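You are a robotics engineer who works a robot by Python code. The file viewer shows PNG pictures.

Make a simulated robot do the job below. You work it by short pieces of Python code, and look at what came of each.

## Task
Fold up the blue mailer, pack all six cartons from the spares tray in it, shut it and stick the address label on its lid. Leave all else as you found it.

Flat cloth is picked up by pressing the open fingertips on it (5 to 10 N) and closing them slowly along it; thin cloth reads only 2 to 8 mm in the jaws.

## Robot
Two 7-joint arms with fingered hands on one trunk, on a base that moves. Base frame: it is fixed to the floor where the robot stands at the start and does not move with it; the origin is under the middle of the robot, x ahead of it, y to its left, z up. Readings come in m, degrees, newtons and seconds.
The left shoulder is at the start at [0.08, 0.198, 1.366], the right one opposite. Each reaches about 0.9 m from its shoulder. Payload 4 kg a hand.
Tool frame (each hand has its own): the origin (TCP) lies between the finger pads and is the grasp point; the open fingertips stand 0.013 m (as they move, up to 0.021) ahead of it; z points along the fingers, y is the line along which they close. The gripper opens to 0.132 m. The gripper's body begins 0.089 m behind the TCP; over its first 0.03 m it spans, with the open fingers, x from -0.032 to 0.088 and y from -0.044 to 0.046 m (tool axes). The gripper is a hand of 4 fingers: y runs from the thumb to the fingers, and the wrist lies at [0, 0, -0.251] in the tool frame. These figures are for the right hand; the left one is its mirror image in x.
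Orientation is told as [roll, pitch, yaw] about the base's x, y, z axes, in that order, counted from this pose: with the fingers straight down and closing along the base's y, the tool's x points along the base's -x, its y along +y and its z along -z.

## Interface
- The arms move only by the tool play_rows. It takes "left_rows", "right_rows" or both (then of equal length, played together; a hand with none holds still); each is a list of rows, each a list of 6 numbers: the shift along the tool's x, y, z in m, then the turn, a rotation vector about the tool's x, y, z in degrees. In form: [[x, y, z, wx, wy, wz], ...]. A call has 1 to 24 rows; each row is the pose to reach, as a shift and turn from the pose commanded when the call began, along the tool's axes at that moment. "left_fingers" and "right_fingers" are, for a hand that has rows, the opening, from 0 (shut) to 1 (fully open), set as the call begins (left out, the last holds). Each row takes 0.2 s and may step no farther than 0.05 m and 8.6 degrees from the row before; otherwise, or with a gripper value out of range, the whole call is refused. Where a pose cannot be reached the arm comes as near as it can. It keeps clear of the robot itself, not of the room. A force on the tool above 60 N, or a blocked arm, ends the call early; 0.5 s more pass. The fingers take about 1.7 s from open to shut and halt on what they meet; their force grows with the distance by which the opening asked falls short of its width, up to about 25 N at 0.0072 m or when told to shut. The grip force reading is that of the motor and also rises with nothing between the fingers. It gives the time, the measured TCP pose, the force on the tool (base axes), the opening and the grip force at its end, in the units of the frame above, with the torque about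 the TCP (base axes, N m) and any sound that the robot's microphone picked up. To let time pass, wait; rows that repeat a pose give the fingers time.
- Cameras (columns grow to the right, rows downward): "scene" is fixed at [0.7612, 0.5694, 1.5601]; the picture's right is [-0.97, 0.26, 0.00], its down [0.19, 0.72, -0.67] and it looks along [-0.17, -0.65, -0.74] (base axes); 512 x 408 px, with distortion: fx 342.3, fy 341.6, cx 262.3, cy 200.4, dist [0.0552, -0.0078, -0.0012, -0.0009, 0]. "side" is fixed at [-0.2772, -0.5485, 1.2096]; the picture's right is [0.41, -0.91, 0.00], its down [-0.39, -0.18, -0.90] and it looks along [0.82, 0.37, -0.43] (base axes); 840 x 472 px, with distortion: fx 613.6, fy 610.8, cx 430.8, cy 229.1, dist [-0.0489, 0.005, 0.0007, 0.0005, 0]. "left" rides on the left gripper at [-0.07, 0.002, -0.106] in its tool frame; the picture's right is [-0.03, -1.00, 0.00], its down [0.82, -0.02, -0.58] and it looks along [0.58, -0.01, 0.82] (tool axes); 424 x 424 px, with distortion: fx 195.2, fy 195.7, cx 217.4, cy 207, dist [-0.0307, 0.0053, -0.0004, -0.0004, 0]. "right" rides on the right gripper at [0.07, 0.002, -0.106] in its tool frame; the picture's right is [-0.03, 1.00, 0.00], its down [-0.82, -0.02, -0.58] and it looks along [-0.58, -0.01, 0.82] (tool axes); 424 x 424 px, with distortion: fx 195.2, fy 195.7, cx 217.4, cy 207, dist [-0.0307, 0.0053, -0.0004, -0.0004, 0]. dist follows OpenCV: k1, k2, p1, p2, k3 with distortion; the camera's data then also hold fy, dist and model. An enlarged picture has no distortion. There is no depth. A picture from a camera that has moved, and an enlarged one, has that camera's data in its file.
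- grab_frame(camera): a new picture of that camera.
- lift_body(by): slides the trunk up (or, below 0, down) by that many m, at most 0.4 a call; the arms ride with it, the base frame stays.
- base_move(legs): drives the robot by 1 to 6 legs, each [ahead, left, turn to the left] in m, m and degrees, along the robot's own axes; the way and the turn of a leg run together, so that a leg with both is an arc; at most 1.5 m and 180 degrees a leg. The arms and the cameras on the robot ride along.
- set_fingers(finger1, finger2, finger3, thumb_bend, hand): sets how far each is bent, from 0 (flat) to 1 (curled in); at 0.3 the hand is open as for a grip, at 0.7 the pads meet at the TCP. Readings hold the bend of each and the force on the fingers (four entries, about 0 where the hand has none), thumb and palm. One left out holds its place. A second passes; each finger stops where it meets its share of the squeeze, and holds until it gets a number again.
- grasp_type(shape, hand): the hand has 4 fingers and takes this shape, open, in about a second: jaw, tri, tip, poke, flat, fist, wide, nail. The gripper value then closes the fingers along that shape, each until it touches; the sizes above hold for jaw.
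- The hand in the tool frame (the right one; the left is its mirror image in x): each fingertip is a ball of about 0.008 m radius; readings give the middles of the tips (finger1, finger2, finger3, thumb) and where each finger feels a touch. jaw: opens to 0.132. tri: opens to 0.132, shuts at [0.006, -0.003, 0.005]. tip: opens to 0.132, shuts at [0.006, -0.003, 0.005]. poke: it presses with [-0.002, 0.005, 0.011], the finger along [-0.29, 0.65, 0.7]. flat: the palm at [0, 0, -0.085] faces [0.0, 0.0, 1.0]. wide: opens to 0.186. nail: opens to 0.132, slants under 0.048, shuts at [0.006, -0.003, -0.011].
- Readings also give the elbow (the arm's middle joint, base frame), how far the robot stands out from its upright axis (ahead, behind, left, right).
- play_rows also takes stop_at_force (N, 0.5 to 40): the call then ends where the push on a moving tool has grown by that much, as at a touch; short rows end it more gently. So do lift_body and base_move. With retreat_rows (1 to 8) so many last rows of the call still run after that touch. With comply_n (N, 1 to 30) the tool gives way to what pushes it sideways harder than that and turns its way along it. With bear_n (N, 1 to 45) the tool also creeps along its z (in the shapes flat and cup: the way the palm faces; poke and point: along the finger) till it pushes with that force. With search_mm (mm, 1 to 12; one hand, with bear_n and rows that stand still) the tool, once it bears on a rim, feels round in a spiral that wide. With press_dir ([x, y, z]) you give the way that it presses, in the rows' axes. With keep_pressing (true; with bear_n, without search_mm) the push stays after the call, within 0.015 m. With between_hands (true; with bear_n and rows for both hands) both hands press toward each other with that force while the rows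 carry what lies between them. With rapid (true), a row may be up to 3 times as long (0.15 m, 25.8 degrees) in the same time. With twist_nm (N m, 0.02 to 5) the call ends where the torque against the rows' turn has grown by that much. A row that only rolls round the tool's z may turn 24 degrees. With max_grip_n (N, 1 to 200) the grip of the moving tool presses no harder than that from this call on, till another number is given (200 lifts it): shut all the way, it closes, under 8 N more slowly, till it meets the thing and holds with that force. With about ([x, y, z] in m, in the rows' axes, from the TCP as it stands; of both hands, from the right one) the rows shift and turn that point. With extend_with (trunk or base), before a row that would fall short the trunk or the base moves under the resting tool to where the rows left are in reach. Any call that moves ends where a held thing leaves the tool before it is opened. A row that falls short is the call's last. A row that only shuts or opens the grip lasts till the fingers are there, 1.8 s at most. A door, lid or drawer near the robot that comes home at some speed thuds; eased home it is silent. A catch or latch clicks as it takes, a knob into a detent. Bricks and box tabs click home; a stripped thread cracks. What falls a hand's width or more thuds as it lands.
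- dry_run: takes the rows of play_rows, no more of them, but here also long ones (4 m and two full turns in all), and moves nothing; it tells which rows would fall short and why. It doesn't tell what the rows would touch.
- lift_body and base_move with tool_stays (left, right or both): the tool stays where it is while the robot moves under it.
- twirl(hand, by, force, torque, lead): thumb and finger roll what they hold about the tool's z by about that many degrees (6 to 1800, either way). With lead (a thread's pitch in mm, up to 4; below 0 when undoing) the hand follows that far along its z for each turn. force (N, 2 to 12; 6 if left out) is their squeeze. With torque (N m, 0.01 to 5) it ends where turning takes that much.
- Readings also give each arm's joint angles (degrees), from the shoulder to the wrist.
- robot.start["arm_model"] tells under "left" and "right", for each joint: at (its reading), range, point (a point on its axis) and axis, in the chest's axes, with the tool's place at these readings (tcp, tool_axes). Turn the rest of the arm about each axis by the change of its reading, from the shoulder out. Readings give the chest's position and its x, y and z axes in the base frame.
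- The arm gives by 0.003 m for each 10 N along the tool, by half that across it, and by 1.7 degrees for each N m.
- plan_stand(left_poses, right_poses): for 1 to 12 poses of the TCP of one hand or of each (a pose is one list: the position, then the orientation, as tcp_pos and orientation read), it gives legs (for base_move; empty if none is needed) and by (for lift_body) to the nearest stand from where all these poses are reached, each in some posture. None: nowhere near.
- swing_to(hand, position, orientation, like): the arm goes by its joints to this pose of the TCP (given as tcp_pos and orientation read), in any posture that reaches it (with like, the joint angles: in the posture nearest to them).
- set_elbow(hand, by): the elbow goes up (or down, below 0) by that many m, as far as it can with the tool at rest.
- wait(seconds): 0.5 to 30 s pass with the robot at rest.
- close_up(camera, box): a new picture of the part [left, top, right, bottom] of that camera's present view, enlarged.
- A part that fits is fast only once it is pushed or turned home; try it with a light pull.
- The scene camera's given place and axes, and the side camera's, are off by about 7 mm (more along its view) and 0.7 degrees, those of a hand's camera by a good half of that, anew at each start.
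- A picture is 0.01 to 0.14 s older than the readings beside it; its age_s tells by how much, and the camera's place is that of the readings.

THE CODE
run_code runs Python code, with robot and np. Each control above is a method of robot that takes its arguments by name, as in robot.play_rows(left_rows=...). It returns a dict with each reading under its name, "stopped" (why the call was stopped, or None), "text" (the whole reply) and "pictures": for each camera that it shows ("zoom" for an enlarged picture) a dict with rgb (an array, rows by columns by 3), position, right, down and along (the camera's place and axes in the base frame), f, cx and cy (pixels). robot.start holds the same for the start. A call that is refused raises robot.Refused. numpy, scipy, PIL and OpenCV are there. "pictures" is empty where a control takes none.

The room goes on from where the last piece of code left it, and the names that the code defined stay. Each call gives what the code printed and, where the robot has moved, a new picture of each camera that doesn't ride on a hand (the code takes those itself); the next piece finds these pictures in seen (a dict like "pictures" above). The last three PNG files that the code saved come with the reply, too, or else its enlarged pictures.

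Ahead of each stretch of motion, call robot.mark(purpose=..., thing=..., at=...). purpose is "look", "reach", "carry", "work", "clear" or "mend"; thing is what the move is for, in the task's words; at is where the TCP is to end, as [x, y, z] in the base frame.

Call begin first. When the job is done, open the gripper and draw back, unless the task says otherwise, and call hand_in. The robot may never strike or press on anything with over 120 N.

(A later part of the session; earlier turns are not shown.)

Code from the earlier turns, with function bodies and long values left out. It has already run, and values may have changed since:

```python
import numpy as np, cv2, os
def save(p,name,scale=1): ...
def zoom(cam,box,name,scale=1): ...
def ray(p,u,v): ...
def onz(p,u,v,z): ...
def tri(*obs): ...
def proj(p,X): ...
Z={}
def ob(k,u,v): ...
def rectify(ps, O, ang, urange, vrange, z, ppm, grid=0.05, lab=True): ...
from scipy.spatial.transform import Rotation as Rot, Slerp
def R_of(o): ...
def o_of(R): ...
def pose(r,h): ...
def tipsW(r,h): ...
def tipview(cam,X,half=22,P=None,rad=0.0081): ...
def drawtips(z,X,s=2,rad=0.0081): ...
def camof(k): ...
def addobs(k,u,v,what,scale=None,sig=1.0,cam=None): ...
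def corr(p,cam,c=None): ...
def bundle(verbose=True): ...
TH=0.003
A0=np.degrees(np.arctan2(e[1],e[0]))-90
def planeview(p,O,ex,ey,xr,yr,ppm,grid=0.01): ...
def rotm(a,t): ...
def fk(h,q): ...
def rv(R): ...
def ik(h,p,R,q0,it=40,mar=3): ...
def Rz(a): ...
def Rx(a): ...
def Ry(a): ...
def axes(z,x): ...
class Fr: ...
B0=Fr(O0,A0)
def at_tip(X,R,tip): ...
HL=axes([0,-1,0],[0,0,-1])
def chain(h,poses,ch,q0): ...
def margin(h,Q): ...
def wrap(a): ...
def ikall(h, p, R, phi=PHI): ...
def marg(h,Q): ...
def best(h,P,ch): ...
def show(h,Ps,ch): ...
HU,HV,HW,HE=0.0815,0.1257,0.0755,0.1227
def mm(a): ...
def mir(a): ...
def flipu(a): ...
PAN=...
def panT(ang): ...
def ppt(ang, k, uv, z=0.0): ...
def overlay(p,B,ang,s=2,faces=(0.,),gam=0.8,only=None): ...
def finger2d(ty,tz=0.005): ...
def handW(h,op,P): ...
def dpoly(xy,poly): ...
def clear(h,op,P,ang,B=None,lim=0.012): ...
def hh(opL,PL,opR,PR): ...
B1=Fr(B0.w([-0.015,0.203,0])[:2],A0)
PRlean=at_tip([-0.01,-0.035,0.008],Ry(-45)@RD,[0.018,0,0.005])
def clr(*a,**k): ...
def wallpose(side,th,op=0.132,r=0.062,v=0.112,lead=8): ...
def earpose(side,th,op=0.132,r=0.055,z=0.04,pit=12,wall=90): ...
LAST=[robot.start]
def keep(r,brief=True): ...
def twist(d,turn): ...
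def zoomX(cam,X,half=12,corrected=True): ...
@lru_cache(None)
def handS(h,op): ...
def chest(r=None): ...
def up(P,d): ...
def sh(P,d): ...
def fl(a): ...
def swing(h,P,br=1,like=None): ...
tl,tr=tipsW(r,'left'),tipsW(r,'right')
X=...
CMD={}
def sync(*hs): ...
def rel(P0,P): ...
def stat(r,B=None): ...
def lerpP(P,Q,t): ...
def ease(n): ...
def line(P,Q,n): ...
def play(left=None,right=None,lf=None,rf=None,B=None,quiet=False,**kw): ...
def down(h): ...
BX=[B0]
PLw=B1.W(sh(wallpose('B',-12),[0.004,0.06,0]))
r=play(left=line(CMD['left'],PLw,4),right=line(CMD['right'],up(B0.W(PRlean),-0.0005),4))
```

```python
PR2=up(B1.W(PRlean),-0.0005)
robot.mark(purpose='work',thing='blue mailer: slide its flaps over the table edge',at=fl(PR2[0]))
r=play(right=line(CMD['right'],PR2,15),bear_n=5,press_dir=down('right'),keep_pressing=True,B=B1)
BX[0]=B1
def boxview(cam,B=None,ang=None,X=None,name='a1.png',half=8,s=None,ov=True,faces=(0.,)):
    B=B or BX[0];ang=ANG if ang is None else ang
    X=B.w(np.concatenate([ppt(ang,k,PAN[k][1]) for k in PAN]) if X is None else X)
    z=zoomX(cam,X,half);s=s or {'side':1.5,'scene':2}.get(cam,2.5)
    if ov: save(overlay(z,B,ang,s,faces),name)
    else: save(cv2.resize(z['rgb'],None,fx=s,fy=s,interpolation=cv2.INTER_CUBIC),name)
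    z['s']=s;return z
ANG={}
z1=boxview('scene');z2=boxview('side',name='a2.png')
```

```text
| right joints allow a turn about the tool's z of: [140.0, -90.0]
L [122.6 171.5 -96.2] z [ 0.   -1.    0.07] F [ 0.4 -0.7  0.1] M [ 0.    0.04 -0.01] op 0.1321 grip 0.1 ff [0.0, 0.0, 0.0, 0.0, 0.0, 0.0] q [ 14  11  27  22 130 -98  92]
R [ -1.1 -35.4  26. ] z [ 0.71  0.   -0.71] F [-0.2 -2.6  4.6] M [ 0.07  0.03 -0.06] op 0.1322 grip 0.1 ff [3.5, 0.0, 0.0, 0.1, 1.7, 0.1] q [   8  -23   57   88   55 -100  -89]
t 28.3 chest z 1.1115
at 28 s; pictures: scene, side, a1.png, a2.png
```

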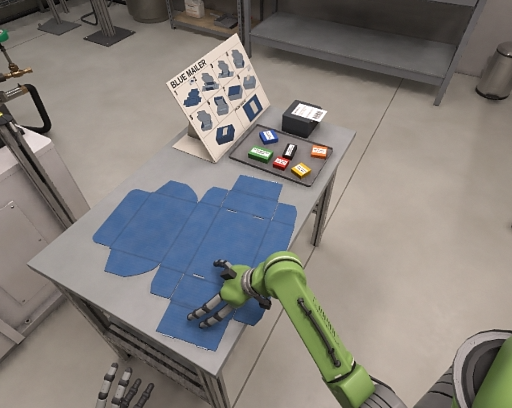

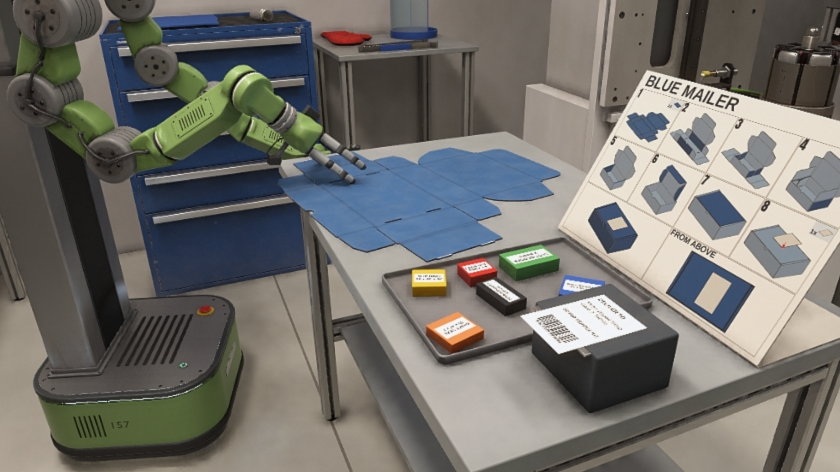

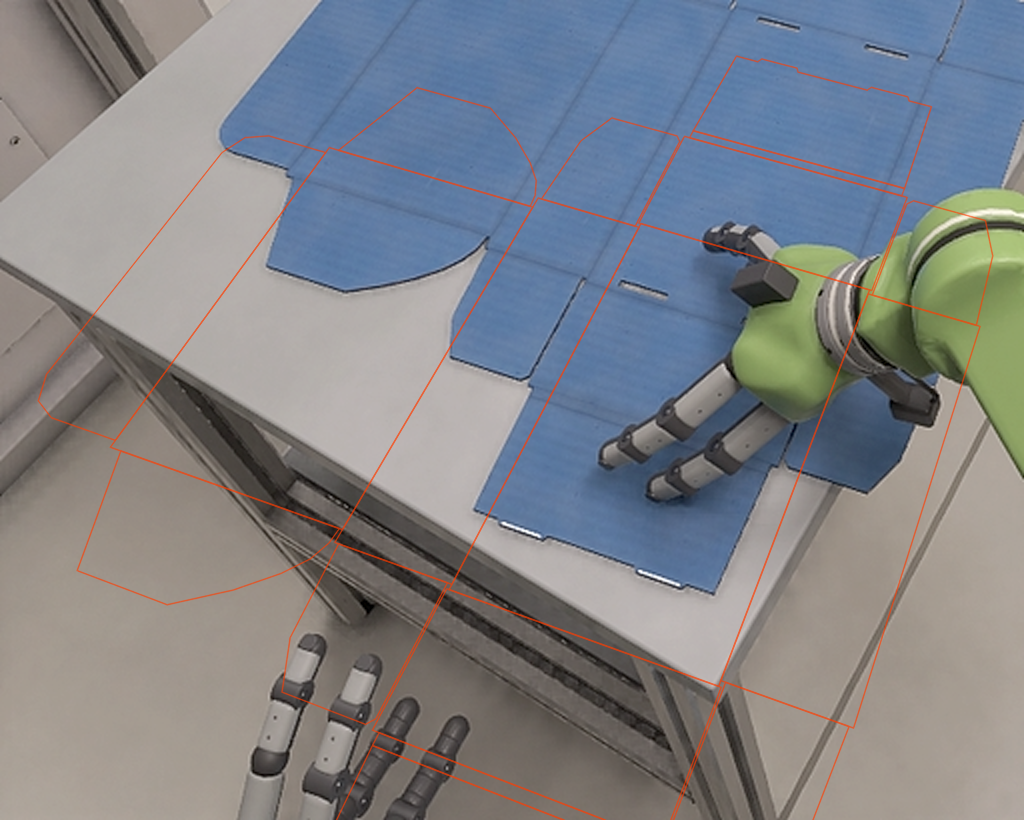

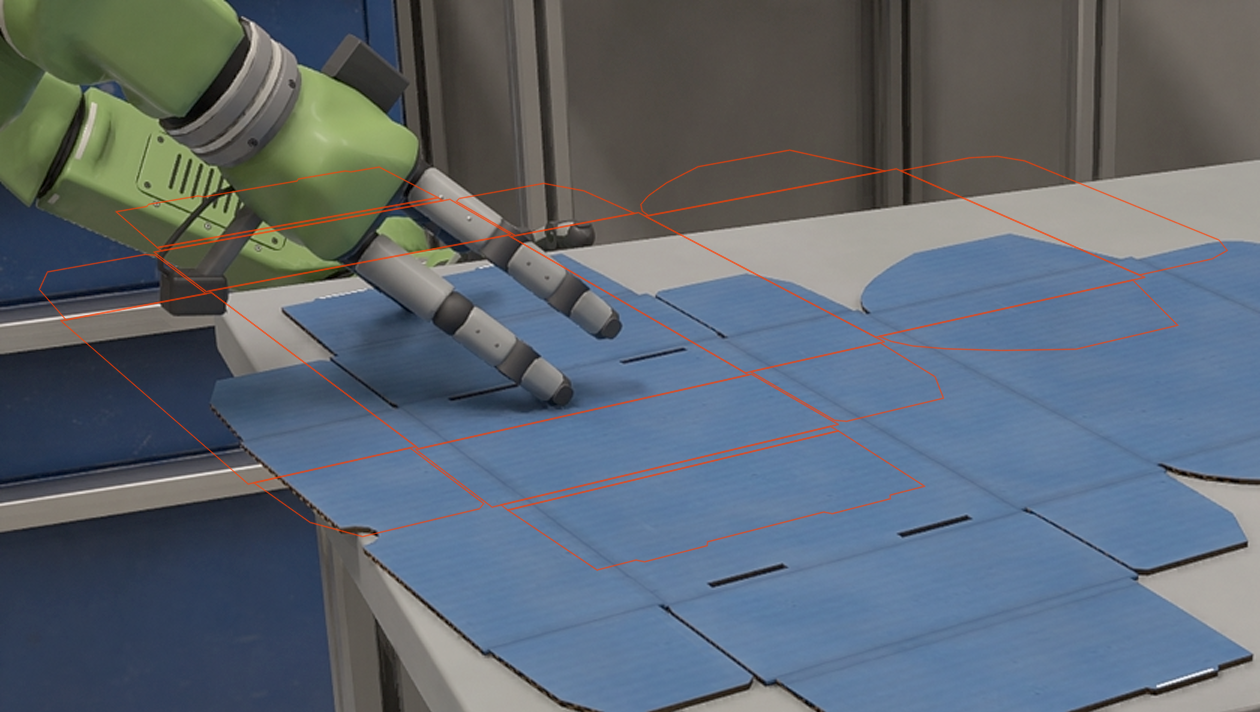

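```python
BX[0]=B0
def armS(h,q,ch):
    c,a=ch;x,T,P,A=fk(h,np.radians(q));P=c+P@Rz(a).T;S=[]
    for i,j,r0,r1 in [(1,2,.065,.06),(2,3,.055,.058),(3,4,.055,.04),(4,5,.04,.042)]:
        for t in np.linspace(0,1,6): S.append(np.append(P[i]+(P[j]-P[i])*t,r0+(r1-r0)*t))
    return np.array(S)
def bodyS(h,op,Pw,ch,q=None):
    q=best(h,Pw,ch)[1][1] if q is None else q
    X,r_,N=handW(h,op,Pw);A=armS(h,q,ch);return np.vstack([X,A[:,:3]]),np.concatenate([r_,A[:,3]]),np.concatenate([N,['arm%d'%(i//6) for i in range(len(A))]])
def aa(opL,PL,opR,PR,ch=None):
    ch=ch or chest();a,ra,Na=bodyS('left',opL,PL,ch);b,rb,Nb=bodyS('right',opR,PR,ch)
    d=np.linalg.norm(a[:,None]-b,axis=-1)-ra[:,None]-rb;i,j=np.unravel_index(d.argmin(),d.shape);return round(d.min()*1000),str(Na[i]),str(Nb[j])
for nm,x in (('cam right',[0,-1,0]),('cam left',[0,1,0])):
    Rv=axes([0,0,-1],x)
    for B,p in ((B0,[0.035,0,0.013]),(B0,[-0.083,0,0.04]),(B1,[-0.083,0,0.04]),(B1,[-0.01,-0.03,0.013])):
        m,Q=best('right',B.W((np.array(p),Rv)),chest());print(nm,m[1].round(),Q[1].round())
RVr=axes([0,0,-1],[0,-1,0])
def frontpose(th,op=0.10,r=0.066,v=0.110,lead=6,yaw=18):
    ty=op/2+0.008;R=Ry(-90+th+lead)@HL;R=Ry(th+lead)@Rz(yaw)@Ry(-(th+lead))@R
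    R=Ry(th+lead)@Rx(-12)@Ry(-(th+lead))@R
    X=ppt({'F':th},'F',[-(HU+r),v],-TH-0.009)[0]
    return at_tip(X,R,[0.018,ty,0.005])
PRh=(np.array([0.038,-0.01,0.013]),RVr)
for op in (0.132,0.11):
  for th in [-10,0,30,60,90,110,130]:
    P=frontpose(th,op);m,Q=best('left',B0.W(P),chest());print(op,th,P[0],P[1][:,2].round(2),clr('left',op,P,{'F':th},B0),m[1].round(),Q[1].round(),aa(op,B0.W(P),0.036,B0.W(PRh)))
print(clr('right',.036,PRh,{'F':135},B0,0.03))
```

```text
cam right 4.0 [   9.   65.   -4.   44.   48. -131. -168.]
cam right 10.0 [  16.   22.   60.   31.   61. -149. -162.]
cam right -2.0 [  -4.  -20.   97.   39.   68. -157. -136.]
cam right 17.0 [  -4.    4.   78.   28.   56. -142. -148.]
cam left 25.0 [   9.   58.   13.   30.   44. -126.    9.]
cam left 21.0 [  16.   21.   66.   23.   56. -142.   12.]
cam left -2.0 [  -4.  -20.   97.   39.   68. -157.   44.]
cam left 17.0 [  -4.    4.   78.   28.   56. -142.   32.]
0.132 -10 [-0.1583  0.0938 -0.0966] [ 0.29 -0.93  0.22] {'F': (0.8, 'f+1+1.3'), 'eFL': (3.2, 'f+1+1.2'), 'table': (-14.2, 'f+1-1.3')} 2.0 [ -55.   21.   17.    9. -151.  -66. -170.] (162, 'f+1+1.3', 'f-1+1.1')
0.132 0 [-0.1736  0.0938 -0.0819] [ 0.33 -0.93  0.16] {'F': (0.8, 'f+1+1.3'), 'eFL': (3.2, 'f+1+1.2'), 'table': (3.9, 'f+1+1.3')} 1.0 [ -58.    8.   37.    8. -146.  -57. -171.] (161, 'f+1+1.3', 'f-1+1.1')
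0.132 30 [-0.2015  0.0938 -0.025 ] [ 0.37 -0.93 -0.02] {'F': (0.8, 'f+1+1.3'), 'eFL': (3.2, 'f+1+1.2')} 30.0 [-64.  -3.  24.  65. -90. -26. 142.] (147, 'f-1+1.1', 'arm2')
0.132 60 [-0.1972  0.0938  0.0381] [ 0.31 -0.93 -0.2 ] {'F': (0.8, 'f+1+1.3'), 'eFL': (3.2, 'f+1+1.2')} 46.0 [-61. -14.  47.  68. -27. -32. 110.] (57, 'cam', 'arm1')
0.132 90 [-0.1619  0.0938  0.0906] [ 0.16 -0.93 -0.33] {'F': (0.8, 'f+1+1.3'), 'eFL': (3.2, 'f+1+1.2')} 50.0 [-50.  -8.  45.  79.  17. -53. 107.] (-8, 'cam', 'arm2')
0.132 110 [-0.1255  0.0938  0.1125] [ 0.04 -0.93 -0.36] {'F': (0.8, 'f+1+1.3'), 'eFL': (3.2, 'f+1+1.2')} 49.0 [-41.   2.  37.  83.  39. -66. 116.] (13, 'palm', 'arm2')
0.132 130 [-0.0839  0.0938  0.1207] [-0.08 -0.93 -0.36] {'F': (0.8, 'f+1+1.3'), 'eFL': (3.2, 'f+1+1.2')} 49.0 [-33.   6.  41.  72.  58. -71. 123.] (-3, 'f-1-1.1', 'arm2')
0.11 -10 [-0.159   0.0961 -0.0859] [ 0.29 -0.93  0.22] {'F': (-0.6, 'f+1+1.2'), 'eFL': (-1.8, 'f+1+1.1'), 'table': (-11.9, 'f+1-1.3')} 1.0 [ -55.   16.   28.    3. -151.  -66. -170.] (162, 'f+1+1.3', 'f-1+1.1')
0.11 0 [-0.1725  0.0961 -0.0712] [ 0.33 -0.93  0.16] {'F': (-0.6, 'f+1+1.2'), 'eFL': (-1.8, 'f+1+1.1'), 'table': (3.9, 'f+1+1.3')} 1.0 [ -58.    5.   45.    4. -146.  -56. -171.] (161, 'f+1+1.3', 'f-1+1.1')
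0.11 30 [-0.1951  0.0961 -0.0163] [ 0.37 -0.93 -0.02] {'F': (-0.6, 'f+1+1.2'), 'eFL': (-1.8, 'f+1+1.1')} 30.0 [-63.  -7.  32.  61. -91. -25. 142.] (141, 'f-1+1.1', 'arm2')
0.11 60 [-0.1873  0.0961  0.0425] [ 0.31 -0.93 -0.2 ] {'F': (-0.6, 'f+1+1.2'), 'eFL': (-1.8, 'f+1+1.1')} 48.0 [-59. -11.  39.  75. -21. -34. 104.] (52, 'cam', 'arm1')
0.11 90 [-0.1512  0.0961  0.0895] [ 0.16 -0.93 -0.33] {'F': (-0.6, 'f+1+1.2'), 'eFL': (-1.8, 'f+1+1.1')} 50.0 [-49.  -8.  45.  79.  19. -53. 105.] (-4, 'cam', 'arm2')
0.11 110 [-0.1158  0.0961  0.1078] [ 0.04 -0.93 -0.36] {'F': (-0.6, 'f+1+1.2'), 'eFL': (-1.8, 'f+1+1.1')} 50.0 [-40.  -2.  45.  76.  41. -63. 112.] (21, 'palm', 'arm2')
0.11 130 [-0.0764  0.0961  0.113 ] [-0.08 -0.93 -0.36] {'F': (-0.6, 'f+1+1.2'), 'eFL': (-1.8, 'f+1+1.1')} 48.0 [-32.   3.  47.  66.  60. -69. 119.] (8, 'f-1-1.1', 'arm2')
{'base': (-0.2, 'f+1+1.3'), 'B': (9.3, 'f+1-1.2'), 'F': (6.2, 'f+1+1.1'), 'table': (2.8, 'f+1+1.3')}
at 28 s; pictures: none, as the robot has not moved
```

```python
def forkF(th,op,cam,v=None,r=None,pit=None):
    pit=np.interp(th,[0,30,90,130],[8,25,62,80]) if pit is None else pit
    r=np.interp(th,[0,8,35],[0.066,0.066,0.056]) if r is None else r
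    v=np.interp(th,[0,20,90],[0.128,0.128,0.03]) if v is None else v
    R=Ry(pit)@axes([1,0,0],[0,cam,0]);ty=-cam*(op/2+0.008)   # lower pair
    X=ppt({'F':th},'F',[-(HU+r),v],-TH-0.0082)[0]
    return at_tip(X,R,[0,ty,0.005])
PLh=at_tip([0.04,0.085,0.008],Rx(58)@axes([0,-1,0],[-1,0,0]),[0,0.028,0.005])
print(PLh,best('left',B0.W(PLh),chest()),clr('left',.04,PLh,{'F':135},B0,0.03))
for cam in (-1,1):
  for th in [-5,0,15,30,60,90,110,130]:
    P=forkF(th,0.024,cam);m,Q=best('right',B0.W(P),chest());print(cam,th,P[0],clr('right',.024,P,{'F':th},B0),m[1].round(),Q[1].round(),aa(0.04,B0.W(PLh),0.024,B0.W(P)))
  P=forkF(80,0.003,cam,pit=76,r=0.04)
  for B in (B0,B1): m,Q=best('right',B.W(P),chest());print(m[1].round(),Q[1].round())
```

```text
(array([0.04  , 0.0639, 0.0271]), array([[-1.    ,  0.    ,  0.    ],
       [ 0.    ,  0.848 , -0.5299],
       [ 0.    , -0.5299, -0.848 ]])) (array([-7.4829,  6.4747]), array([[-30.5786,  56.2975,   8.3629,  36.3396, 171.4829,  87.9422, -59.0359],
       [-30.5786,  54.0689,  28.5789,   9.3522,  39.9872, -77.1273, 165.5253]])) {'base': (-0.3, 'f+1+1.3'), 'B': (16.6, 'f-1+1.3'), 'eBL': (23.6, 'f-1+1.1'), 'oL': (12.6, 'f+1+1.1'), 'table': (2.7, 'f+1+1.3')}
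-1 -5 [-0.1486  0.128   0.0036] {'F': (-0.0, 'f+1+1.3'), 'eFL': (-0.0, 'f-1+1.3'), 'table': (2.8, 'f+1+1.3')} 35.0 [ 46. -29.  23. 104. 105. -89. 127.] (145, 'f+1+1.1', 'f+1-1.3')
-1 0 [-0.1497  0.128   0.0093] {'F': (-0.0, 'f+1+1.3'), 'eFL': (-0.0, 'f-1+1.3'), 'table': (3.9, 'f+1+1.3')} 34.0 [ 46. -32.  29. 101. 106. -89. 127.] (147, 'f+1+1.1', 'f+1-1.3')
-1 15 [-0.1444  0.128   0.0261] {'F': (0.0, 'f+1+1.3'), 'eFL': (0.0, 'f-1+1.3'), 'table': (4.9, 'f+1+1.3')} 32.0 [ 44. -34.  35. 106.  95. -92. 140.] (133, 'block', 'f-1-1.1')
-1 30 [-0.1325  0.114   0.0393] {'F': (0.0, 'f+1+1.3'), 'eFL': (0.0, 'f-1+1.3'), 'table': (10.8, 'f+1+1.2')} 24.0 [ 40. -42.  59.  93.  86. -94. 147.] (111, 'block', 'f-1-1.1')
-1 60 [-0.1078  0.072   0.0601] {'F': (0.0, 'f+1+1.3')} 8.0 [  31.  -36.   85.   67.   72. -106.  164.] (79, 'block', 'f-1-1.1')
-1 90 [-0.0759  0.03    0.0683] {'F': (0.0, 'f+1+1.3')} 14.0 [  23.   12.   38.   84.   85. -150. -156.] (50, 'f+1-1.0', 'f-1-1.1')
-1 110 [-0.0542  0.03    0.0657] {'F': (0.0, 'f+1+1.3')} 14.0 [  18.   14.   49.   65.   76. -150. -155.] (25, 'f+1-1.0', 'f-1-1.1')
-1 130 [-0.0341  0.03    0.056 ] {'F': (0.0, 'f+1+1.3')} 12.0 [  13.   23.   48.   52.   70. -152. -154.] (-1, 'f+1-1.0', 'f-1-1.1')
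11.0 [  18.    4.   60.   61.   75. -153. -156.]
11.0 [  -6.  -33.   83.   78.   70. -153. -133.]
1 -5 [-0.1486  0.128   0.0036] {'F': (-0.0, 'f-1-1.3'), 'eFL': (-0.0, 'f+1-1.3'), 'table': (2.8, 'f-1-1.3')} 35.0 [ 46. -29.  23. 104. 105. -89. -53.] (145, 'f+1+1.1', 'f-1+1.3')
1 0 [-0.1497  0.128   0.0093] {'F': (-0.0, 'f-1-1.3'), 'eFL': (-0.0, 'f+1-1.3'), 'table': (3.9, 'f-1-1.3')} 34.0 [ 46. -32.  29. 101. 106. -89. -53.] (147, 'f+1+1.1', 'f-1+1.3')
1 15 [-0.1444  0.128   0.0261] {'F': (0.0, 'f-1-1.3'), 'eFL': (0.0, 'f+1-1.3'), 'table': (4.9, 'f-1-1.3')} 32.0 [ 44. -34.  35. 106.  95. -92. -40.] (133, 'block', 'f+1+1.1')
1 30 [-0.1325  0.114   0.0393] {'F': (0.0, 'f-1-1.3'), 'eFL': (0.0, 'f+1-1.3'), 'table': (10.8, 'f-1-1.2')} 36.0 [ 40. -30.  39. 106.  87. -98. -26.] (111, 'block', 'f+1+1.1')
1 60 [-0.1078  0.072   0.0601] {'F': (0.0, 'f+1-1.3')} 42.0 [  31.  -17.   53.   92.   79. -120.   -2.] (79, 'block', 'f+1+1.1')
1 90 [-0.0759  0.03    0.0683] {'F': (0.0, 'f+1-1.3')} 27.0 [  23.   -3.   68.   60.   71. -133.    8.] (50, 'f+1-1.0', 'f+1+1.1')
1 110 [-0.0542  0.03    0.0657] {'F': (0.0, 'f+1-1.3')} 26.0 [  18.    7.   67.   48.   66. -138.   13.] (25, 'f+1-1.0', 'f+1+1.1')
1 130 [-0.0341  0.03    0.056 ] {'F': (0.0, 'f+1-1.3')} 25.0 [  13.   18.   64.   34.   60. -139.   15.] (-1, 'f+1-1.0', 'f+1+1.1')
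19.0 [  18.   -2.   76.   45.   64. -140.   13.]
11.0 [  -6.  -33.   83.   78.   70. -153.   47.]
at 28 s; pictures: none, as the robot has not moved
```

```python
from scipy.interpolate import PchipInterpolator, CubicSpline
from scipy.spatial.transform import RotationSpline
def path(keys,n=None,vmax=0.04,wmax=8.0,easing=(True,True)):
    P=np.array([k[0] for k in keys]);Rs=Rot.from_matrix([k[1] for k in keys])
    d=np.hypot(np.linalg.norm(np.diff(P,axis=0),axis=1)/vmax,np.degrees((Rs[1:]*Rs[:-1].inv()).magnitude())/wmax)+1e-6
    s=np.r_[0,np.cumsum(d)];fp=PchipInterpolator(s,P);fr=RotationSpline(s,Rs)
    ss=np.linspace(0,s[-1],600);p=fp(ss);R=fr(ss)
    c=np.r_[0,np.cumsum(np.maximum(np.linalg.norm(np.diff(p,axis=0),axis=1)/vmax,np.degrees((R[1:]*R[:-1].inv()).magnitude())/wmax))]
    def prof(n):
        w=np.ones(n)
        for k,f in enumerate([0.4,0.75]):
            if k<n:
                if easing[0]: w[k]=min(w[k],f)
                if easing[1]: w[-1-k]=min(w[-1-k],f*0.85)
        return w
    if n is None:
        n=2
        while c[-1]/prof(n).sum()*prof(n).max()>1: n+=1
    t=np.interp(np.cumsum(prof(n))/prof(n).sum()*c[-1],c,ss)
    return [(fp(x),fr(x).as_matrix()) for x in t]
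def opseq(o0,o1,n): return [round(float(o0+np.sign(o1-o0)*min(abs(o1-o0),0.0155*(i+0.5))),3) for i in range(n)]
def check(h,Ps,op,ang,B=None,lim=0.012,other=None,op0=None,angs=None):
    B=B or BX[0];ops=opseq(op0,op,len(Ps)) if op0 else [op]*len(Ps);ch=chest();prev=CMD[h];worst={};mm_=99;st=[0,0];am=(999,)
    for i,(P,o) in enumerate(zip(Ps,ops)):
        for k,v in clr(h,o,B.L(P),angs[i] if angs else ang,B,lim).items():
            if k not in worst or v[0]<worst[k][0]: worst[k]=v+(i,)
        m,Q=best(h,P,ch)
        if m[1]<mm_: mm_=m[1];qq=(i,Q[1].round())
        st=[max(st[0],np.linalg.norm(P[0]-prev[0])),max(st[1],np.degrees(np.linalg.norm(rv(P[1]@prev[1].T))))];prev=P
        if other is not None and m[1]>-90:
            oo,OP=other;OP=OP[min(i,len(OP)-1)] if isinstance(OP,list) else OP
            x=aa(o,P,oo,OP,ch) if h=='left' else aa(oo,OP,o,P,ch)
            if x[0]<am[0]: am=x+(i,)
    print(h,len(Ps),'rows; step',np.round(st,3),'margin',round(mm_),qq,'\n   clear',worst,'\n   arms',am)
def dry(left=None,right=None):
    a={};n=max(len(left or []),len(right or []))
    for h,Ps in (('left',left),('right',right)):
        if Ps: a[h+'_rows']=[rel(CMD[h],P) for P in list(Ps)+[Ps[-1]]*(n-len(Ps))]
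    print('DRY:',robot.dry_run(**a)['text'])
sync()
PLh=at_tip([0.05,0.09,0.008],Rx(55)@HL,[0.018,0,0.005])
print(PLh[0],best('left',B0.W(PLh),chest())[0],clr('left',.01,PLh,{'F':135},B0,0.03))
cl=B0.L(CMD['left']);cr=B0.L(CMD['right'])
kL=[cl,(np.array([0.10,0.39,0.0]),lerpP(cl,PLh,0.25)[1]),(np.array([0.08,0.30,0.10]),lerpP(cl,PLh,0.6)[1]),(np.array([0.055,0.14,0.065]),lerpP(cl,PLh,0.95)[1]),up(PLh,0.003)]
F0=forkF(-3,0.024,1)
kR=[cr,(np.array([-0.04,0.16,0.075]),Ry(42)@Rx(-25)@axes([1,0,0],[0,0,-1]).copy()),(np.array([-0.16,0.135,0.075]),Ry(25)@Rx(-20)@axes([1,0,0],[0,1,0])),sh(F0,[-0.04,0,0.008]),sh(F0,[-0.028,0,0])]
kR[1]=(kR[1][0],Ry(40)@Rx(25)@axes([1,0,0],[0,0,-1]))
pL=path([B0.W(k) for k in kL]);pR=path([B0.W(k) for k in kR]);n=max(len(pL),len(pR));print(len(pL),len(pR))
pL=path([B0.W(k) for k in kL],n);pR=path([B0.W(k) for k in kR],n)
check('left',pL,0.01,{},B0,0.03,(0.05,pR),0.132);check('right',pR,0.024,{},B0,0.03,None,0.132);dry(pL,pR)
```

```text
[0.05   0.0781 0.0224] [-9.4493 30.9035] {'base': (-0.2, 'f+1+1.3'), 'B': (8.0, 'f+1+1.2'), 'F': (24.7, 'f+1-1.0'), 'eBL': (22.5, 'f+1+1.1'), 'eFL': (26.7, 'f+1-1.0'), 'oL': (24.8, 'f+1+1.1'), 'table': (2.8, 'f+1+1.3')}
17 15
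left 17 rows; step [0.04  7.908] margin 29 (0, array([ 15.,  11.,  17.,  41., 126., -97.,  98.])) 
   clear {'base': (2.8, 'f+1-1.3', 16), 'B': (10.6, 'f+1+1.2', 16), 'oL': (22.9, 'f+1+1.2', 15), 'table': (5.8, 'f+1+1.3', 16), 'eBL': (23.3, 'f+1+1.2', 15)} 
   arms (157, 'f+1-1.0', 'f-1+1.3', 16)
right 17 rows; step [0.023 6.881] margin 30 (10, array([  41.,  -31.,   39.,  117.,   90., -108.,  -38.])) 
   clear {'base': (6.1, 'f+1-1.3', 0), 'oL': (22.8, 'f+1-1.3', 1), 'sL': (27.5, 'f+1+1.3', 0), 'iL': (11.2, 'f+1+1.3', 0), 'table': (9.1, 'f+1-1.3', 0), 'F': (13.2, 'f-1-1.3', 16), 'eFL': (16.6, 'f+1-1.3', 16)} 
   arms (999,)
DRY: every row is in reach
left fingertips at the last pose, as now bent (base frame): [[0.838, -0.018, 0.792], [0.854, 0.007, 0.771], [0.729, 0.087, 0.771], [0.713, 0.062, 0.792]]
right fingertips at the last pose, as now bent (base frame): [[0.643, 0.208, 0.837], [0.624, 0.178, 0.837], [0.606, 0.189, 0.69], [0.625, 0.219, 0.689]]
at 28 s; pictures: scene, side
```

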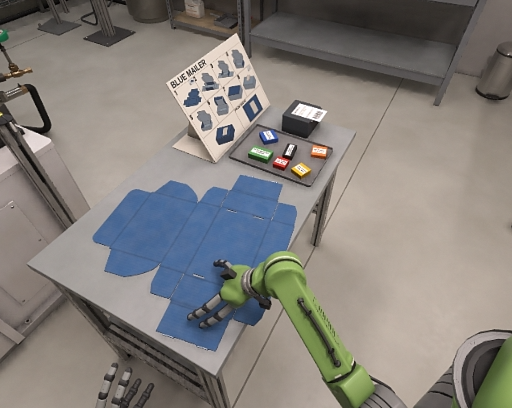

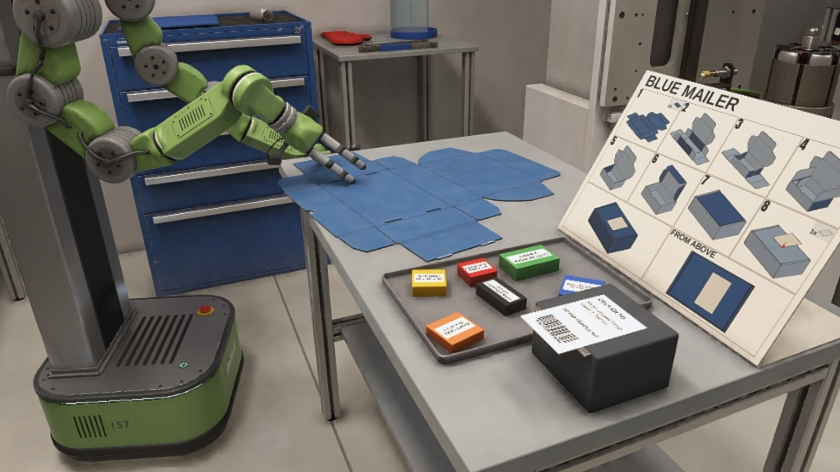

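```python
robot.mark(purpose='mend',thing='blue mailer: hold its floor and reach for the front wall',at=fl(pR[-1][0]))
r=play(pL,pR,lf=0.010,rf=0.024)
print(r['left_fingertips'],r['right_fingertips'],r['right_bend'],r['left_bend'])
p,R=pose(r,'right')
z=zoomX('side',np.array([p+R@np.array([0,a_,b_]) for a_ in(-.07,.07) for b_ in (-.11,.05)]),5)
save(planeview(z,p-R[:,0]*0.028,R[:,2],R[:,1],(-0.12,0.06),(-0.07,0.07),6000),'a1.png')
print(finger2d(0.02))
z1=boxview('scene',name='a2.png')
```

```text
STOPPED: stopped in row 11 (right hand): the arm was blocked (arm near the robot's body); the commanded pose is now the measured one
| left joints allow a turn about the tool's z of: [300.0, -80.0]
| right joints allow a turn about the tool's z of: [20.0, -140.0]
| stops so far: 1
| stopped in row 11 (right hand): the arm was blocked (arm near the robot's body); the commanded pose is now the measured one
L [ 80.3 295.6  98. ] z [-0.21 -0.82 -0.54] F [-1.1  0.7 -0.9] M [ 0.03 -0.01  0.01] op 0.0114 grip 21.9 ff [0.1, 0.0, 0.1, 0.0, 0.0, 0.1] q [   0    1   74   36   92 -112  105]
R [-127.2  141.3   72.9] z [ 0.84 -0.02 -0.54] F [ 0.2  0.1 -0.1] M [-0.02 -0.01  0.01] op 0.0247 grip 0.0 ff [0.0, 0.0, 0.0, 0.0, 0.1, 0.0] q [  32  -34   53  111   81 -110  -40]
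t 31.6 chest z 1.0876
[[-0.0178, 0.0114, 0.0053], [0.0185, 0.0109, 0.0045], [0.018, -0.0109, 0.0051], [-0.0184, -0.0127, 0.0052]] [[0.0172, 0.0184, 0.0044], [-0.0184, 0.0189, 0.005], [-0.0176, -0.0193, 0.005], [0.018, -0.02, 0.005]] [0.63, 0.63, 0.63, 0.62] [0.68, 0.68, 0.68, 0.66]
[[ 0.029  -0.092 ]
 [ 0.0471 -0.0433]
 [ 0.0384 -0.0104]
 [ 0.02    0.005 ]]
at 32 s; pictures: scene, side, a1.png, a2.png
```

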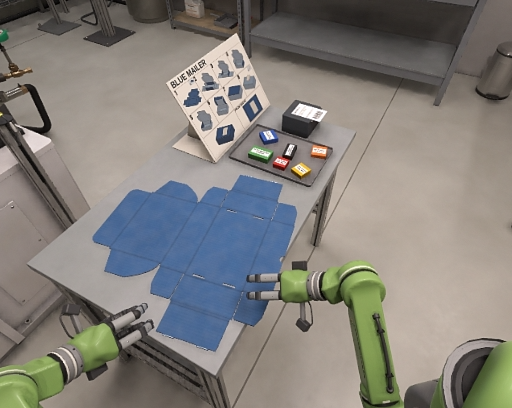

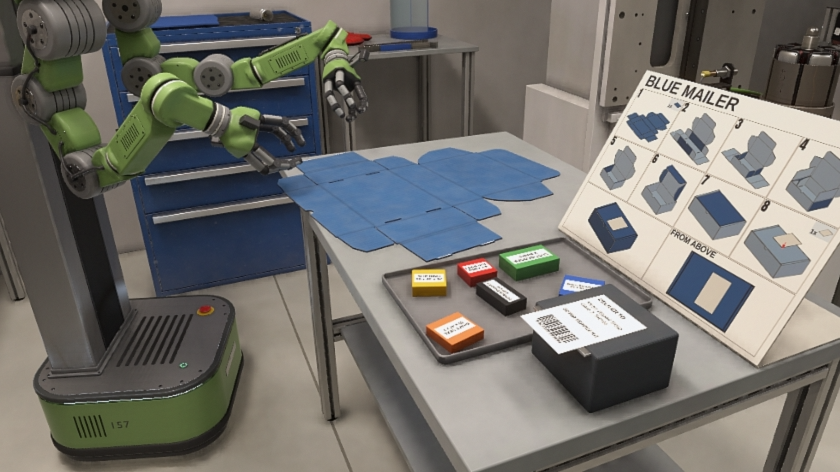

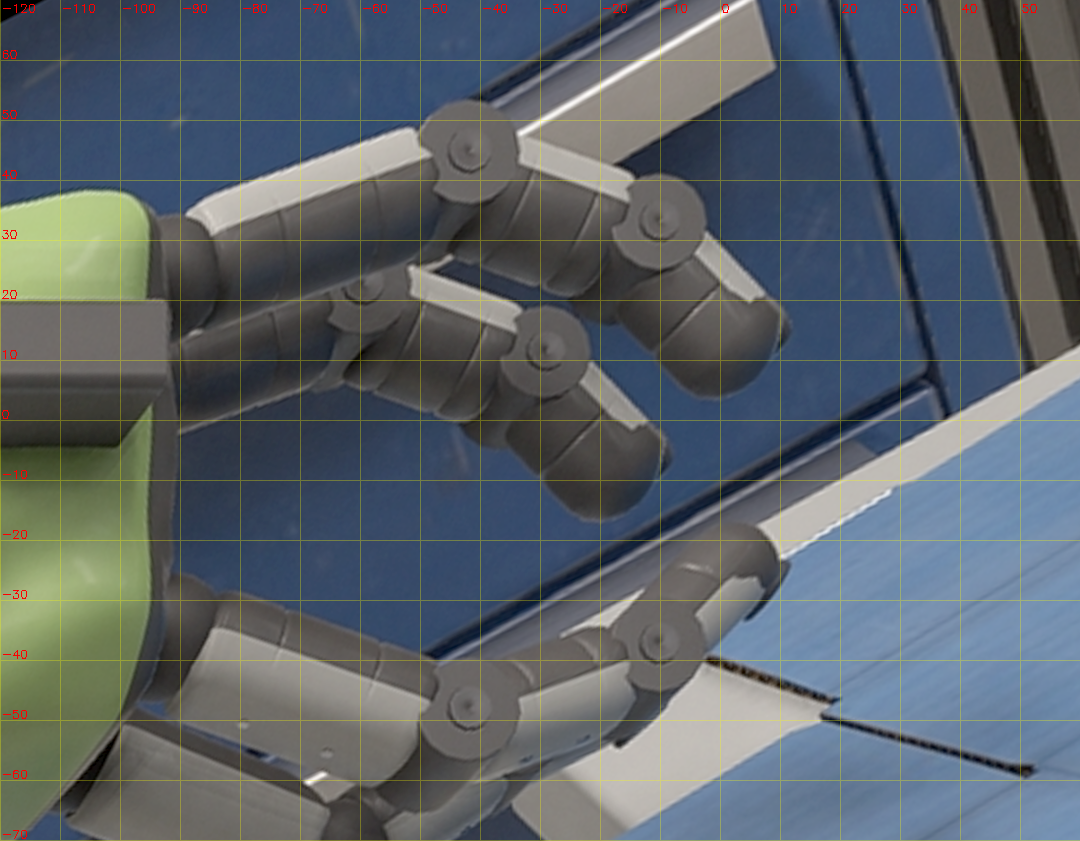

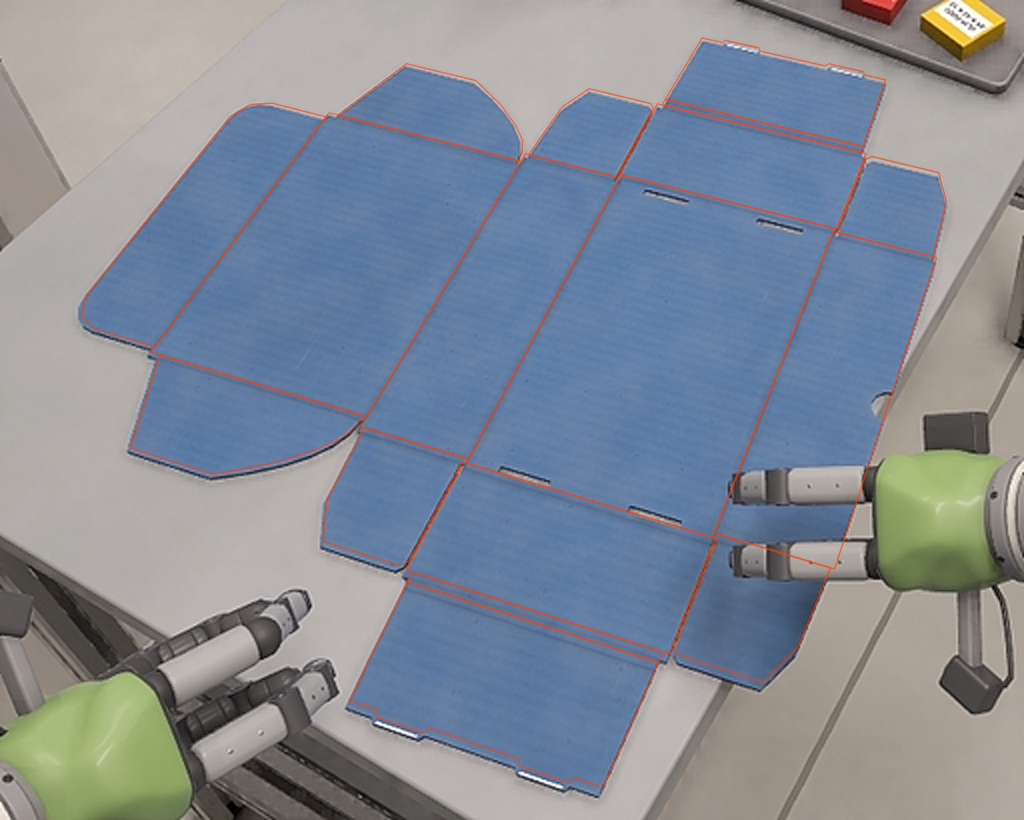

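```python
B0=Fr(B0.w([0,0.0025,0])[:2],A0);BX[0]=B0;sync()
def coldist(h,Q):
    sg=1 if h=='left' else -1;az=sg*Q[...,0];r3=0.168*np.sin(Q[...,1]);r4=r3+0.1719*np.sin(Q[...,1]+Q[...,2]+0.2122);o=[]
    for r_ in (r3,r4):
        x=0.079+r_*np.cos(az);y=sg*0.1976+r_*np.sin(az);o.append(np.hypot(np.maximum(x+0.07,0),np.maximum(np.abs(y)-0.13,0)))
    return np.minimum(*o)
print(coldist('right',np.radians(np.array(LAST[0]['right_joint angles']))))
def family(h,P,ch,j3=(10,25,40,55)):
    c,a=ch;Rc=Rz(a);Q=ikall(h,Rc.T@(P[0]-c),Rc.T@P[1],np.radians(np.arange(-10,171,1.0)))[1];m=marg(h,Q);out=[]
    for j in j3:
        e=np.nan_to_num(np.abs(np.degrees(Q[:,2])-j),nan=999)+500*(m<0);i=e.argmin()
        out.append('J3=%d J2=%d m=%d col=%d'%(np.degrees(Q[i,2]),np.degrees(Q[i,1]),m[i],coldist(h,Q[i])*1000) if e[i]<400 else '-')
    return ' | '.join(out)
c,a=chest()
PLh=at_tip([0.05,0.10,0.008],Rx(50)@HL,[0.018,0,0.005])
for zc in (1.09,1.16,1.21,1.25):
    ch=(np.array([c[0],c[1],zc]),a);print(zc,'L',family('left',B0.W(PLh),ch))
    for nm,P in [('now',CMD['right']),('pre',B0.W(sh(F0,[-0.03,0,0]))),('0',B0.W(F0)),('30',B0.W(forkF(30,.024,1))),('60',B0.W(forkF(60,.024,1))),('slid',B1.W(forkF(80,0.003,1,pit=76,r=0.04)))]:
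        print('   ',nm,family('right',P,ch))
```

```text
0.07214669116667738
1.09 L J3=10 J2=43 m=22 col=253 | J3=25 J2=38 m=37 col=243 | J3=40 J2=34 m=25 col=235 | J3=55 J2=35 m=1 col=237
    now J3=7 J2=-4 m=9 col=150 | J3=25 J2=-14 m=19 col=120 | J3=40 J2=-24 m=28 col=93 | J3=55 J2=-35 m=30 col=68
    pre J3=9 J2=-23 m=21 col=107 | J3=23 J2=-30 m=35 col=97 | J3=41 J2=-41 m=24 col=82 | J3=55 J2=-49 m=16 col=72
    0 J3=12 J2=-23 m=24 col=105 | J3=25 J2=-30 m=35 col=90 | J3=39 J2=-38 m=27 col=77 | J3=53 J2=-46 m=19 col=64
    30 J3=10 J2=-11 m=20 col=131 | J3=23 J2=-18 m=27 col=112 | J3=40 J2=-29 m=36 col=86 | J3=53 J2=-37 m=28 col=69
    60 J3=13 J2=8 m=25 col=187 | J3=25 J2=1 m=30 col=167 | J3=38 J2=-6 m=34 col=144 | J3=56 J2=-17 m=38 col=114
    slid J3=84 J2=-31 m=1 col=99 | J3=84 J2=-31 m=1 col=99 | J3=84 J2=-31 m=1 col=99 | J3=84 J2=-31 m=1 col=99
1.16 L J3=11 J2=41 m=23 col=248 | J3=24 J2=36 m=33 col=240 | J3=40 J2=34 m=12 col=235 | J3=46 J2=36 m=0 col=239
    now J3=7 J2=-13 m=16 col=125 | J3=26 J2=-23 m=27 col=96 | J3=38 J2=-31 m=34 col=76 | J3=55 J2=-42 m=23 col=53
    pre J3=8 J2=-22 m=20 col=107 | J3=23 J2=-30 m=35 col=97 | J3=38 J2=-38 m=27 col=86 | J3=56 J2=-47 m=18 col=74
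    0 J3=11 J2=-22 m=23 col=105 | J3=25 J2=-29 m=36 col=91 | J3=39 J2=-37 m=28 col=78 | J3=54 J2=-44 m=21 col=67
    30 J3=7 J2=-14 m=19 col=122 | J3=27 J2=-25 m=39 col=94 | J3=40 J2=-33 m=32 col=78 | J3=54 J2=-41 m=24 col=62
    60 J3=10 J2=1 m=22 col=169 | J3=23 J2=-5 m=35 col=147 | J3=38 J2=-13 m=48 col=124 | J3=55 J2=-23 m=39 col=96
    slid J3=49 J2=-17 m=1 col=123 | J3=49 J2=-17 m=1 col=123 | J3=49 J2=-17 m=1 col=123 | J3=55 J2=-21 m=8 col=115
1.21 L J3=8 J2=42 m=20 col=251 | J3=24 J2=38 m=20 col=243 | J3=34 J2=40 m=0 col=247 | J3=34 J2=40 m=0 col=247
    now J3=11 J2=-19 m=23 col=109 | J3=24 J2=-26 m=33 col=90 | J3=38 J2=-34 m=31 col=70 | J3=55 J2=-44 m=21 col=48
    pre J3=7 J2=-20 m=19 col=113 | J3=22 J2=-28 m=34 col=101 | J3=41 J2=-37 m=28 col=88 | J3=55 J2=-43 m=22 col=79
    0 J3=9 J2=-20 m=21 col=111 | J3=23 J2=-27 m=35 col=95 | J3=38 J2=-34 m=31 col=83 | J3=56 J2=-42 m=23 col=70
    30 J3=10 J2=-18 m=22 col=114 | J3=24 J2=-25 m=36 col=95 | J3=38 J2=-33 m=32 col=78 | J3=53 J2=-41 m=24 col=63
    60 J3=14 J2=-4 m=26 col=150 | J3=26 J2=-11 m=38 col=131 | J3=40 J2=-18 m=47 col=110 | J3=55 J2=-26 m=39 col=90
    slid J3=13 J2=-1 m=8 col=159 | J3=25 J2=-8 m=13 col=142 | J3=39 J2=-16 m=20 col=124 | J3=53 J2=-24 m=28 col=108
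1.25 L J3=9 J2=45 m=21 col=256 | J3=19 J2=48 m=0 col=262 | J3=19 J2=48 m=0 col=262 | J3=19 J2=48 m=0 col=262
    now J3=12 J2=-21 m=24 col=103 | J3=25 J2=-28 m=37 col=85 | J3=39 J2=-36 m=29 col=66 | J3=53 J2=-44 m=21 col=49
    pre J3=12 J2=-20 m=24 col=115 | J3=25 J2=-26 m=37 col=103 | J3=38 J2=-32 m=33 col=94 | J3=55 J2=-39 m=26 col=85
    0 J3=13 J2=-20 m=25 col=111 | J3=26 J2=-26 m=38 col=98 | J3=39 J2=-31 m=34 col=87 | J3=55 J2=-37 m=28 col=77
    30 J3=5 J2=-15 m=17 col=120 | J3=27 J2=-26 m=39 col=92 | J3=41 J2=-33 m=32 col=76 | J3=55 J2=-40 m=25 col=63
    60 J3=10 J2=-4 m=22 col=151 | J3=24 J2=-11 m=36 col=129 | J3=38 J2=-19 m=46 col=108 | J3=53 J2=-26 m=39 col=88
    slid J3=6 J2=-1 m=18 col=159 | J3=27 J2=-12 m=29 col=132 | J3=40 J2=-20 m=34 col=117 | J3=54 J2=-28 m=37 col=103
at 32 s; pictures: none, as the robot has not moved
```

```python
robot.mark(purpose='mend',thing='right elbow clear of the column',at=fl(CMD['right'][0]))
r=keep(robot.set_elbow(hand='right',by=-0.045));stat(r,B0);sync()
cl=B0.L(CMD['left']);cr=B0.L(CMD['right'])
kL=[cl,(np.array([0.058,0.16,0.07]),lerpP(cl,PLh,0.9)[1]),up(PLh,0.0)]
kR=[cr,(np.array([-0.175,0.132,0.05]),lerpP(cr,F0,0.6)[1]),sh(F0,[-0.03,0,0.001])]
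n=10;pL=path([B0.W(k) for k in kL],n);pR=path([B0.W(k) for k in kR],n)
check('left',pL,0.01,{},B0,0.03,(0.024,pR));check('right',pR,0.024,{},B0,0.03);dry(pL,pR)
```

```text
| stops so far: 1
L [ 80.  293.   97.9] z [-0.21 -0.82 -0.54] F [ 1.4  0.2 -0.4] M [-0.01  0.01  0.01] op 0.0092 grip 0.0 ff [0.0, 0.0, 0.1, 0.1, 0.0, 0.1] q [   0    1   74   36   92 -112  105]
R [-127.2  138.8   72.2] z [ 0.84 -0.02 -0.54] F [-0.2 -0.1  1. ] M [ 0.06 -0.01  0.04] op 0.0247 grip 0.1 ff [0.0, 0.0, 0.0, 0.0, 0.0, 0.0] q [  32  -34   53  111   81 -110  -40]
t 32.7 chest z 1.0873
left 10 rows; step [0.034 6.714] margin 37 (9, array([-27.,  37.,  31.,  39.,  49., -88.,  80.])) 
   clear {'base': (-0.2, 'f+1+1.3', 9), 'B': (7.7, 'f+1+1.2', 9), 'eBL': (14.5, 'f+1+1.1', 9), 'oL': (14.0, 'f+1+1.3', 8), 'table': (2.8, 'f+1+1.3', 9)} 
   arms (162, 'f+1-1.0', 'f+1+1.3', 9)
right 10 rows; step [0.014 5.209] margin 30 (3, array([  46.,  -36.,   45.,  113.,   97., -109.,  -40.])) 
   clear {'F': (12.5, 'f-1-1.3', 7), 'eFL': (16.9, 'f+1-1.3', 8)} 
   arms (999,)
DRY: every row is in reach
left fingertips at the last pose, as now bent (base frame): [[0.794, 0.028, 0.792], [0.809, 0.051, 0.769], [0.787, 0.065, 0.769], [0.772, 0.042, 0.791]]
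right fingertips at the last pose, as now bent (base frame): [[0.635, 0.215, 0.786], [0.616, 0.185, 0.787], [0.611, 0.188, 0.748], [0.631, 0.218, 0.747]]
at 33 s; pictures: scene, side
```

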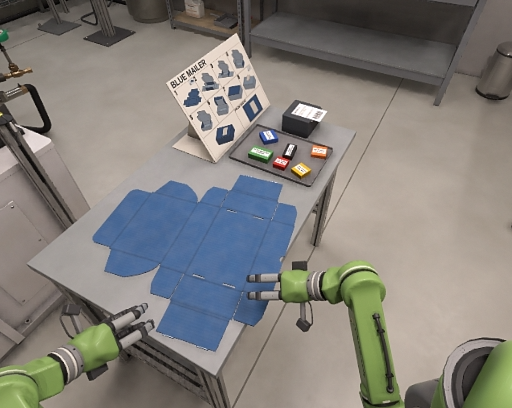

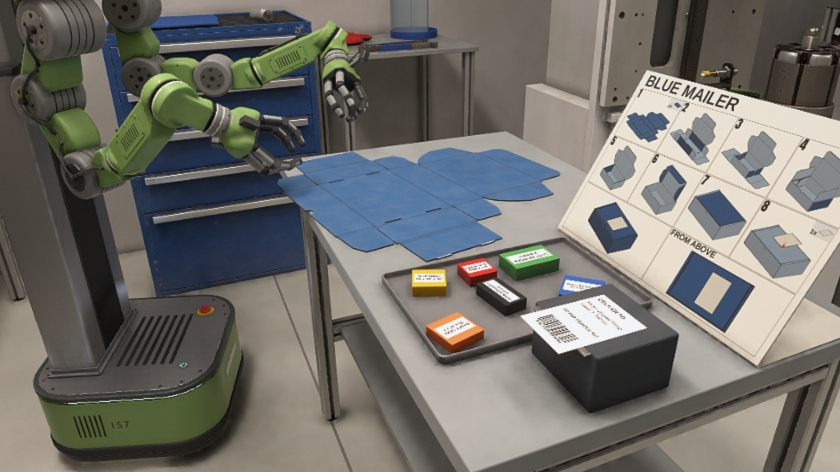

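```python
print(LAST[0]['text'][-700:])
def qsel(h,P,j3,ch=None):
    c,a=ch or chest();Rc=Rz(a);Q=ikall(h,Rc.T@(P[0]-c),Rc.T@P[1],np.radians(np.arange(-10,171,0.5)))[1];m=marg(h,Q)
    e=np.nan_to_num(np.abs(np.degrees(Q[:,2])-j3),nan=999)+500*(m<0);return np.degrees(Q[e.argmin()])
def jpath(h,q1,n=12):
    c,a=chest();q0=np.radians(LAST[0][h+'_joint angles']);out=[]
    for t in np.linspace(0,1,n)[1:]:
        x,T,_,_=fk(h,q0+(np.radians(q1)-q0)*t);out.append((c+Rz(a)@x,Rz(a)@T))
    return out
Pp=B0.W(sh(F0,[-0.035,0,0.012]));q1=qsel('right',Pp,12);print(q1,coldist('right',np.radians(q1)))
for P in jpath('right',q1): print(B0.l(P[0]),clr('right',.024,B0.L(P),{},B0,0.04))
```

```text
1.0]
right_ft_torque: [0.05, -0.04, 0.04]
right_opening: 0.0247
right_grasp_force: 0.1
right_shape: jaw
right_bend: [0.63, 0.63, 0.63, 0.62]
right_finger forces: [0.0, 0.0, 0.0, 0.0, 0.0, 0.0]
right_fingertips: [[0.0172, 0.0184, 0.0044], [-0.0177, 0.0197, 0.0052], [-0.0176, -0.0193, 0.005], [0.018, -0.02, 0.005]]
right_joint angles: [32.1, -33.8, 52.8, 111.1, 80.9, -110.1, -39.7]
right_elbow: [0.5012, 0.5622, 0.8028]
trunk travel left (down, up): [-0.498, 0.342]
robot x, y, heading: [0.6297, 0.7258, -59.6]
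stands out: [0.656, 0.275, 0.275, 0.387]
chest position: [0.631, 0.7246, 1.0873]
chest axes: [[0.5076, -0.8616, -0.0018], [0.8616, 0.5076, 0.0002], [0.0007, -0.0017, 1.0]]
stops so far: 1
[  54.3441  -24.4155   12.5684  118.3471  111.1161 -101.1752  -41.0334] 0.1090945839303027
[-0.1312  0.1396  0.062 ] {'F': (25.1, 'f+1-1.1'), 'eFL': (23.5, 'f+1-1.1'), 'table': (33.4, 'f+1-1.3')}
[-0.1352  0.1396  0.0532] {'F': (18.2, 'f+1-1.1'), 'eFL': (15.3, 'f+1-1.2'), 'table': (26.5, 'f+1-1.3')}
[-0.1395  0.1396  0.0455] {'F': (14.8, 'f+1-1.1'), 'eFL': (8.8, 'f+1-1.2'), 'table': (22.1, 'f+1-1.3')}
[-0.144   0.1393  0.0389] {'F': (9.5, 'f-1-1.1'), 'eFL': (3.8, 'f+1-1.2'), 'table': (20.2, 'f+1-1.3')}
[-0.1487  0.1388  0.0333] {'F': (4.4, 'f-1-1.2'), 'eFL': (0.5, 'f+1-1.2'), 'table': (17.8, 'f-1-1.3')}
[-0.1537  0.138   0.0286] {'F': (1.1, 'f-1-1.2'), 'eFL': (-0.9, 'f+1-1.3'), 'table': (16.6, 'f-1-1.3')}
[-0.1589  0.1369  0.0249] {'F': (-0.8, 'f-1-1.2'), 'eFL': (1.7, 'f+1-1.3'), 'table': (18.2, 'f-1-1.3')}
[-0.1645  0.1354  0.0221] {'F': (-0.5, 'f-1-1.3'), 'eFL': (4.5, 'f-1-1.3'), 'table': (21.7, 'f-1-1.3')}
[-0.1704  0.1335  0.0201] {'F': (3.9, 'f-1-1.3'), 'eFL': (9.0, 'f-1-1.3'), 'table': (26.5, 'f-1-1.3')}
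[-0.1768  0.1311  0.0189] {'F': (9.9, 'f-1-1.3'), 'eFL': (14.9, 'f-1-1.3'), 'table': (31.9, 'f-1-1.3')}
[-0.1836  0.1283  0.0184] {'F': (16.3, 'f-1-1.3'), 'eFL': (20.3, 'f+1-1.3'), 'table': (37.9, 'f-1-1.3')}
at 33 s; pictures: none, as the robot has not moved
```

```python
Pp=B0.W(sh(F0,[-0.055,0,0.035]));q1=qsel('right',Pp,12);print(q1,coldist('right',np.radians(q1)))
mn=min(min([v[0] for v in clr('right',.024,B0.L(P),{},B0,0.1).values()]) for P in jpath('right',q1));print(mn)
if mn>12:
    robot.mark(purpose='reach',thing='blue mailer, front wall',at=fl(Pp[0]))
    r=swing('right',Pp,like=q1);stat(r,B0);sync()
```

```text
[  59.2287  -23.9028   12.5429  122.3599  115.9302 -108.487   -33.9015] 0.11453693064768958
13.3
STOPPED: stopped (right hand): the arm was blocked (arm near the robot's body); the commanded pose is now the measured one
| stops so far: 2
| stopped (right hand): the arm was blocked (arm near the robot's body); the commanded pose is now the measured one
L [ 80.2 293.1  97.7] z [-0.21 -0.82 -0.54] F [-1.3  0.1 -0.4] M [0.01 0.01 0.  ] op 0.0092 grip 0.0 ff [0.0, 0.1, 0.1, 0.1, 0.0, 0.1] q [   0    1   74   36   92 -112  105]
R [-130.7  138.7   68.3] z [ 0.84 -0.01 -0.54] F [0.4 0.4 0. ] M [-0.   -0.01 -0.03] op 0.0247 grip 0.0 ff [0.1, 0.0, 0.1, 0.0, 0.0, 0.0] q [  33  -34   53  111   82 -110  -40]
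t 33.6 chest z 1.0873
at 34 s; pictures: scene, side
```

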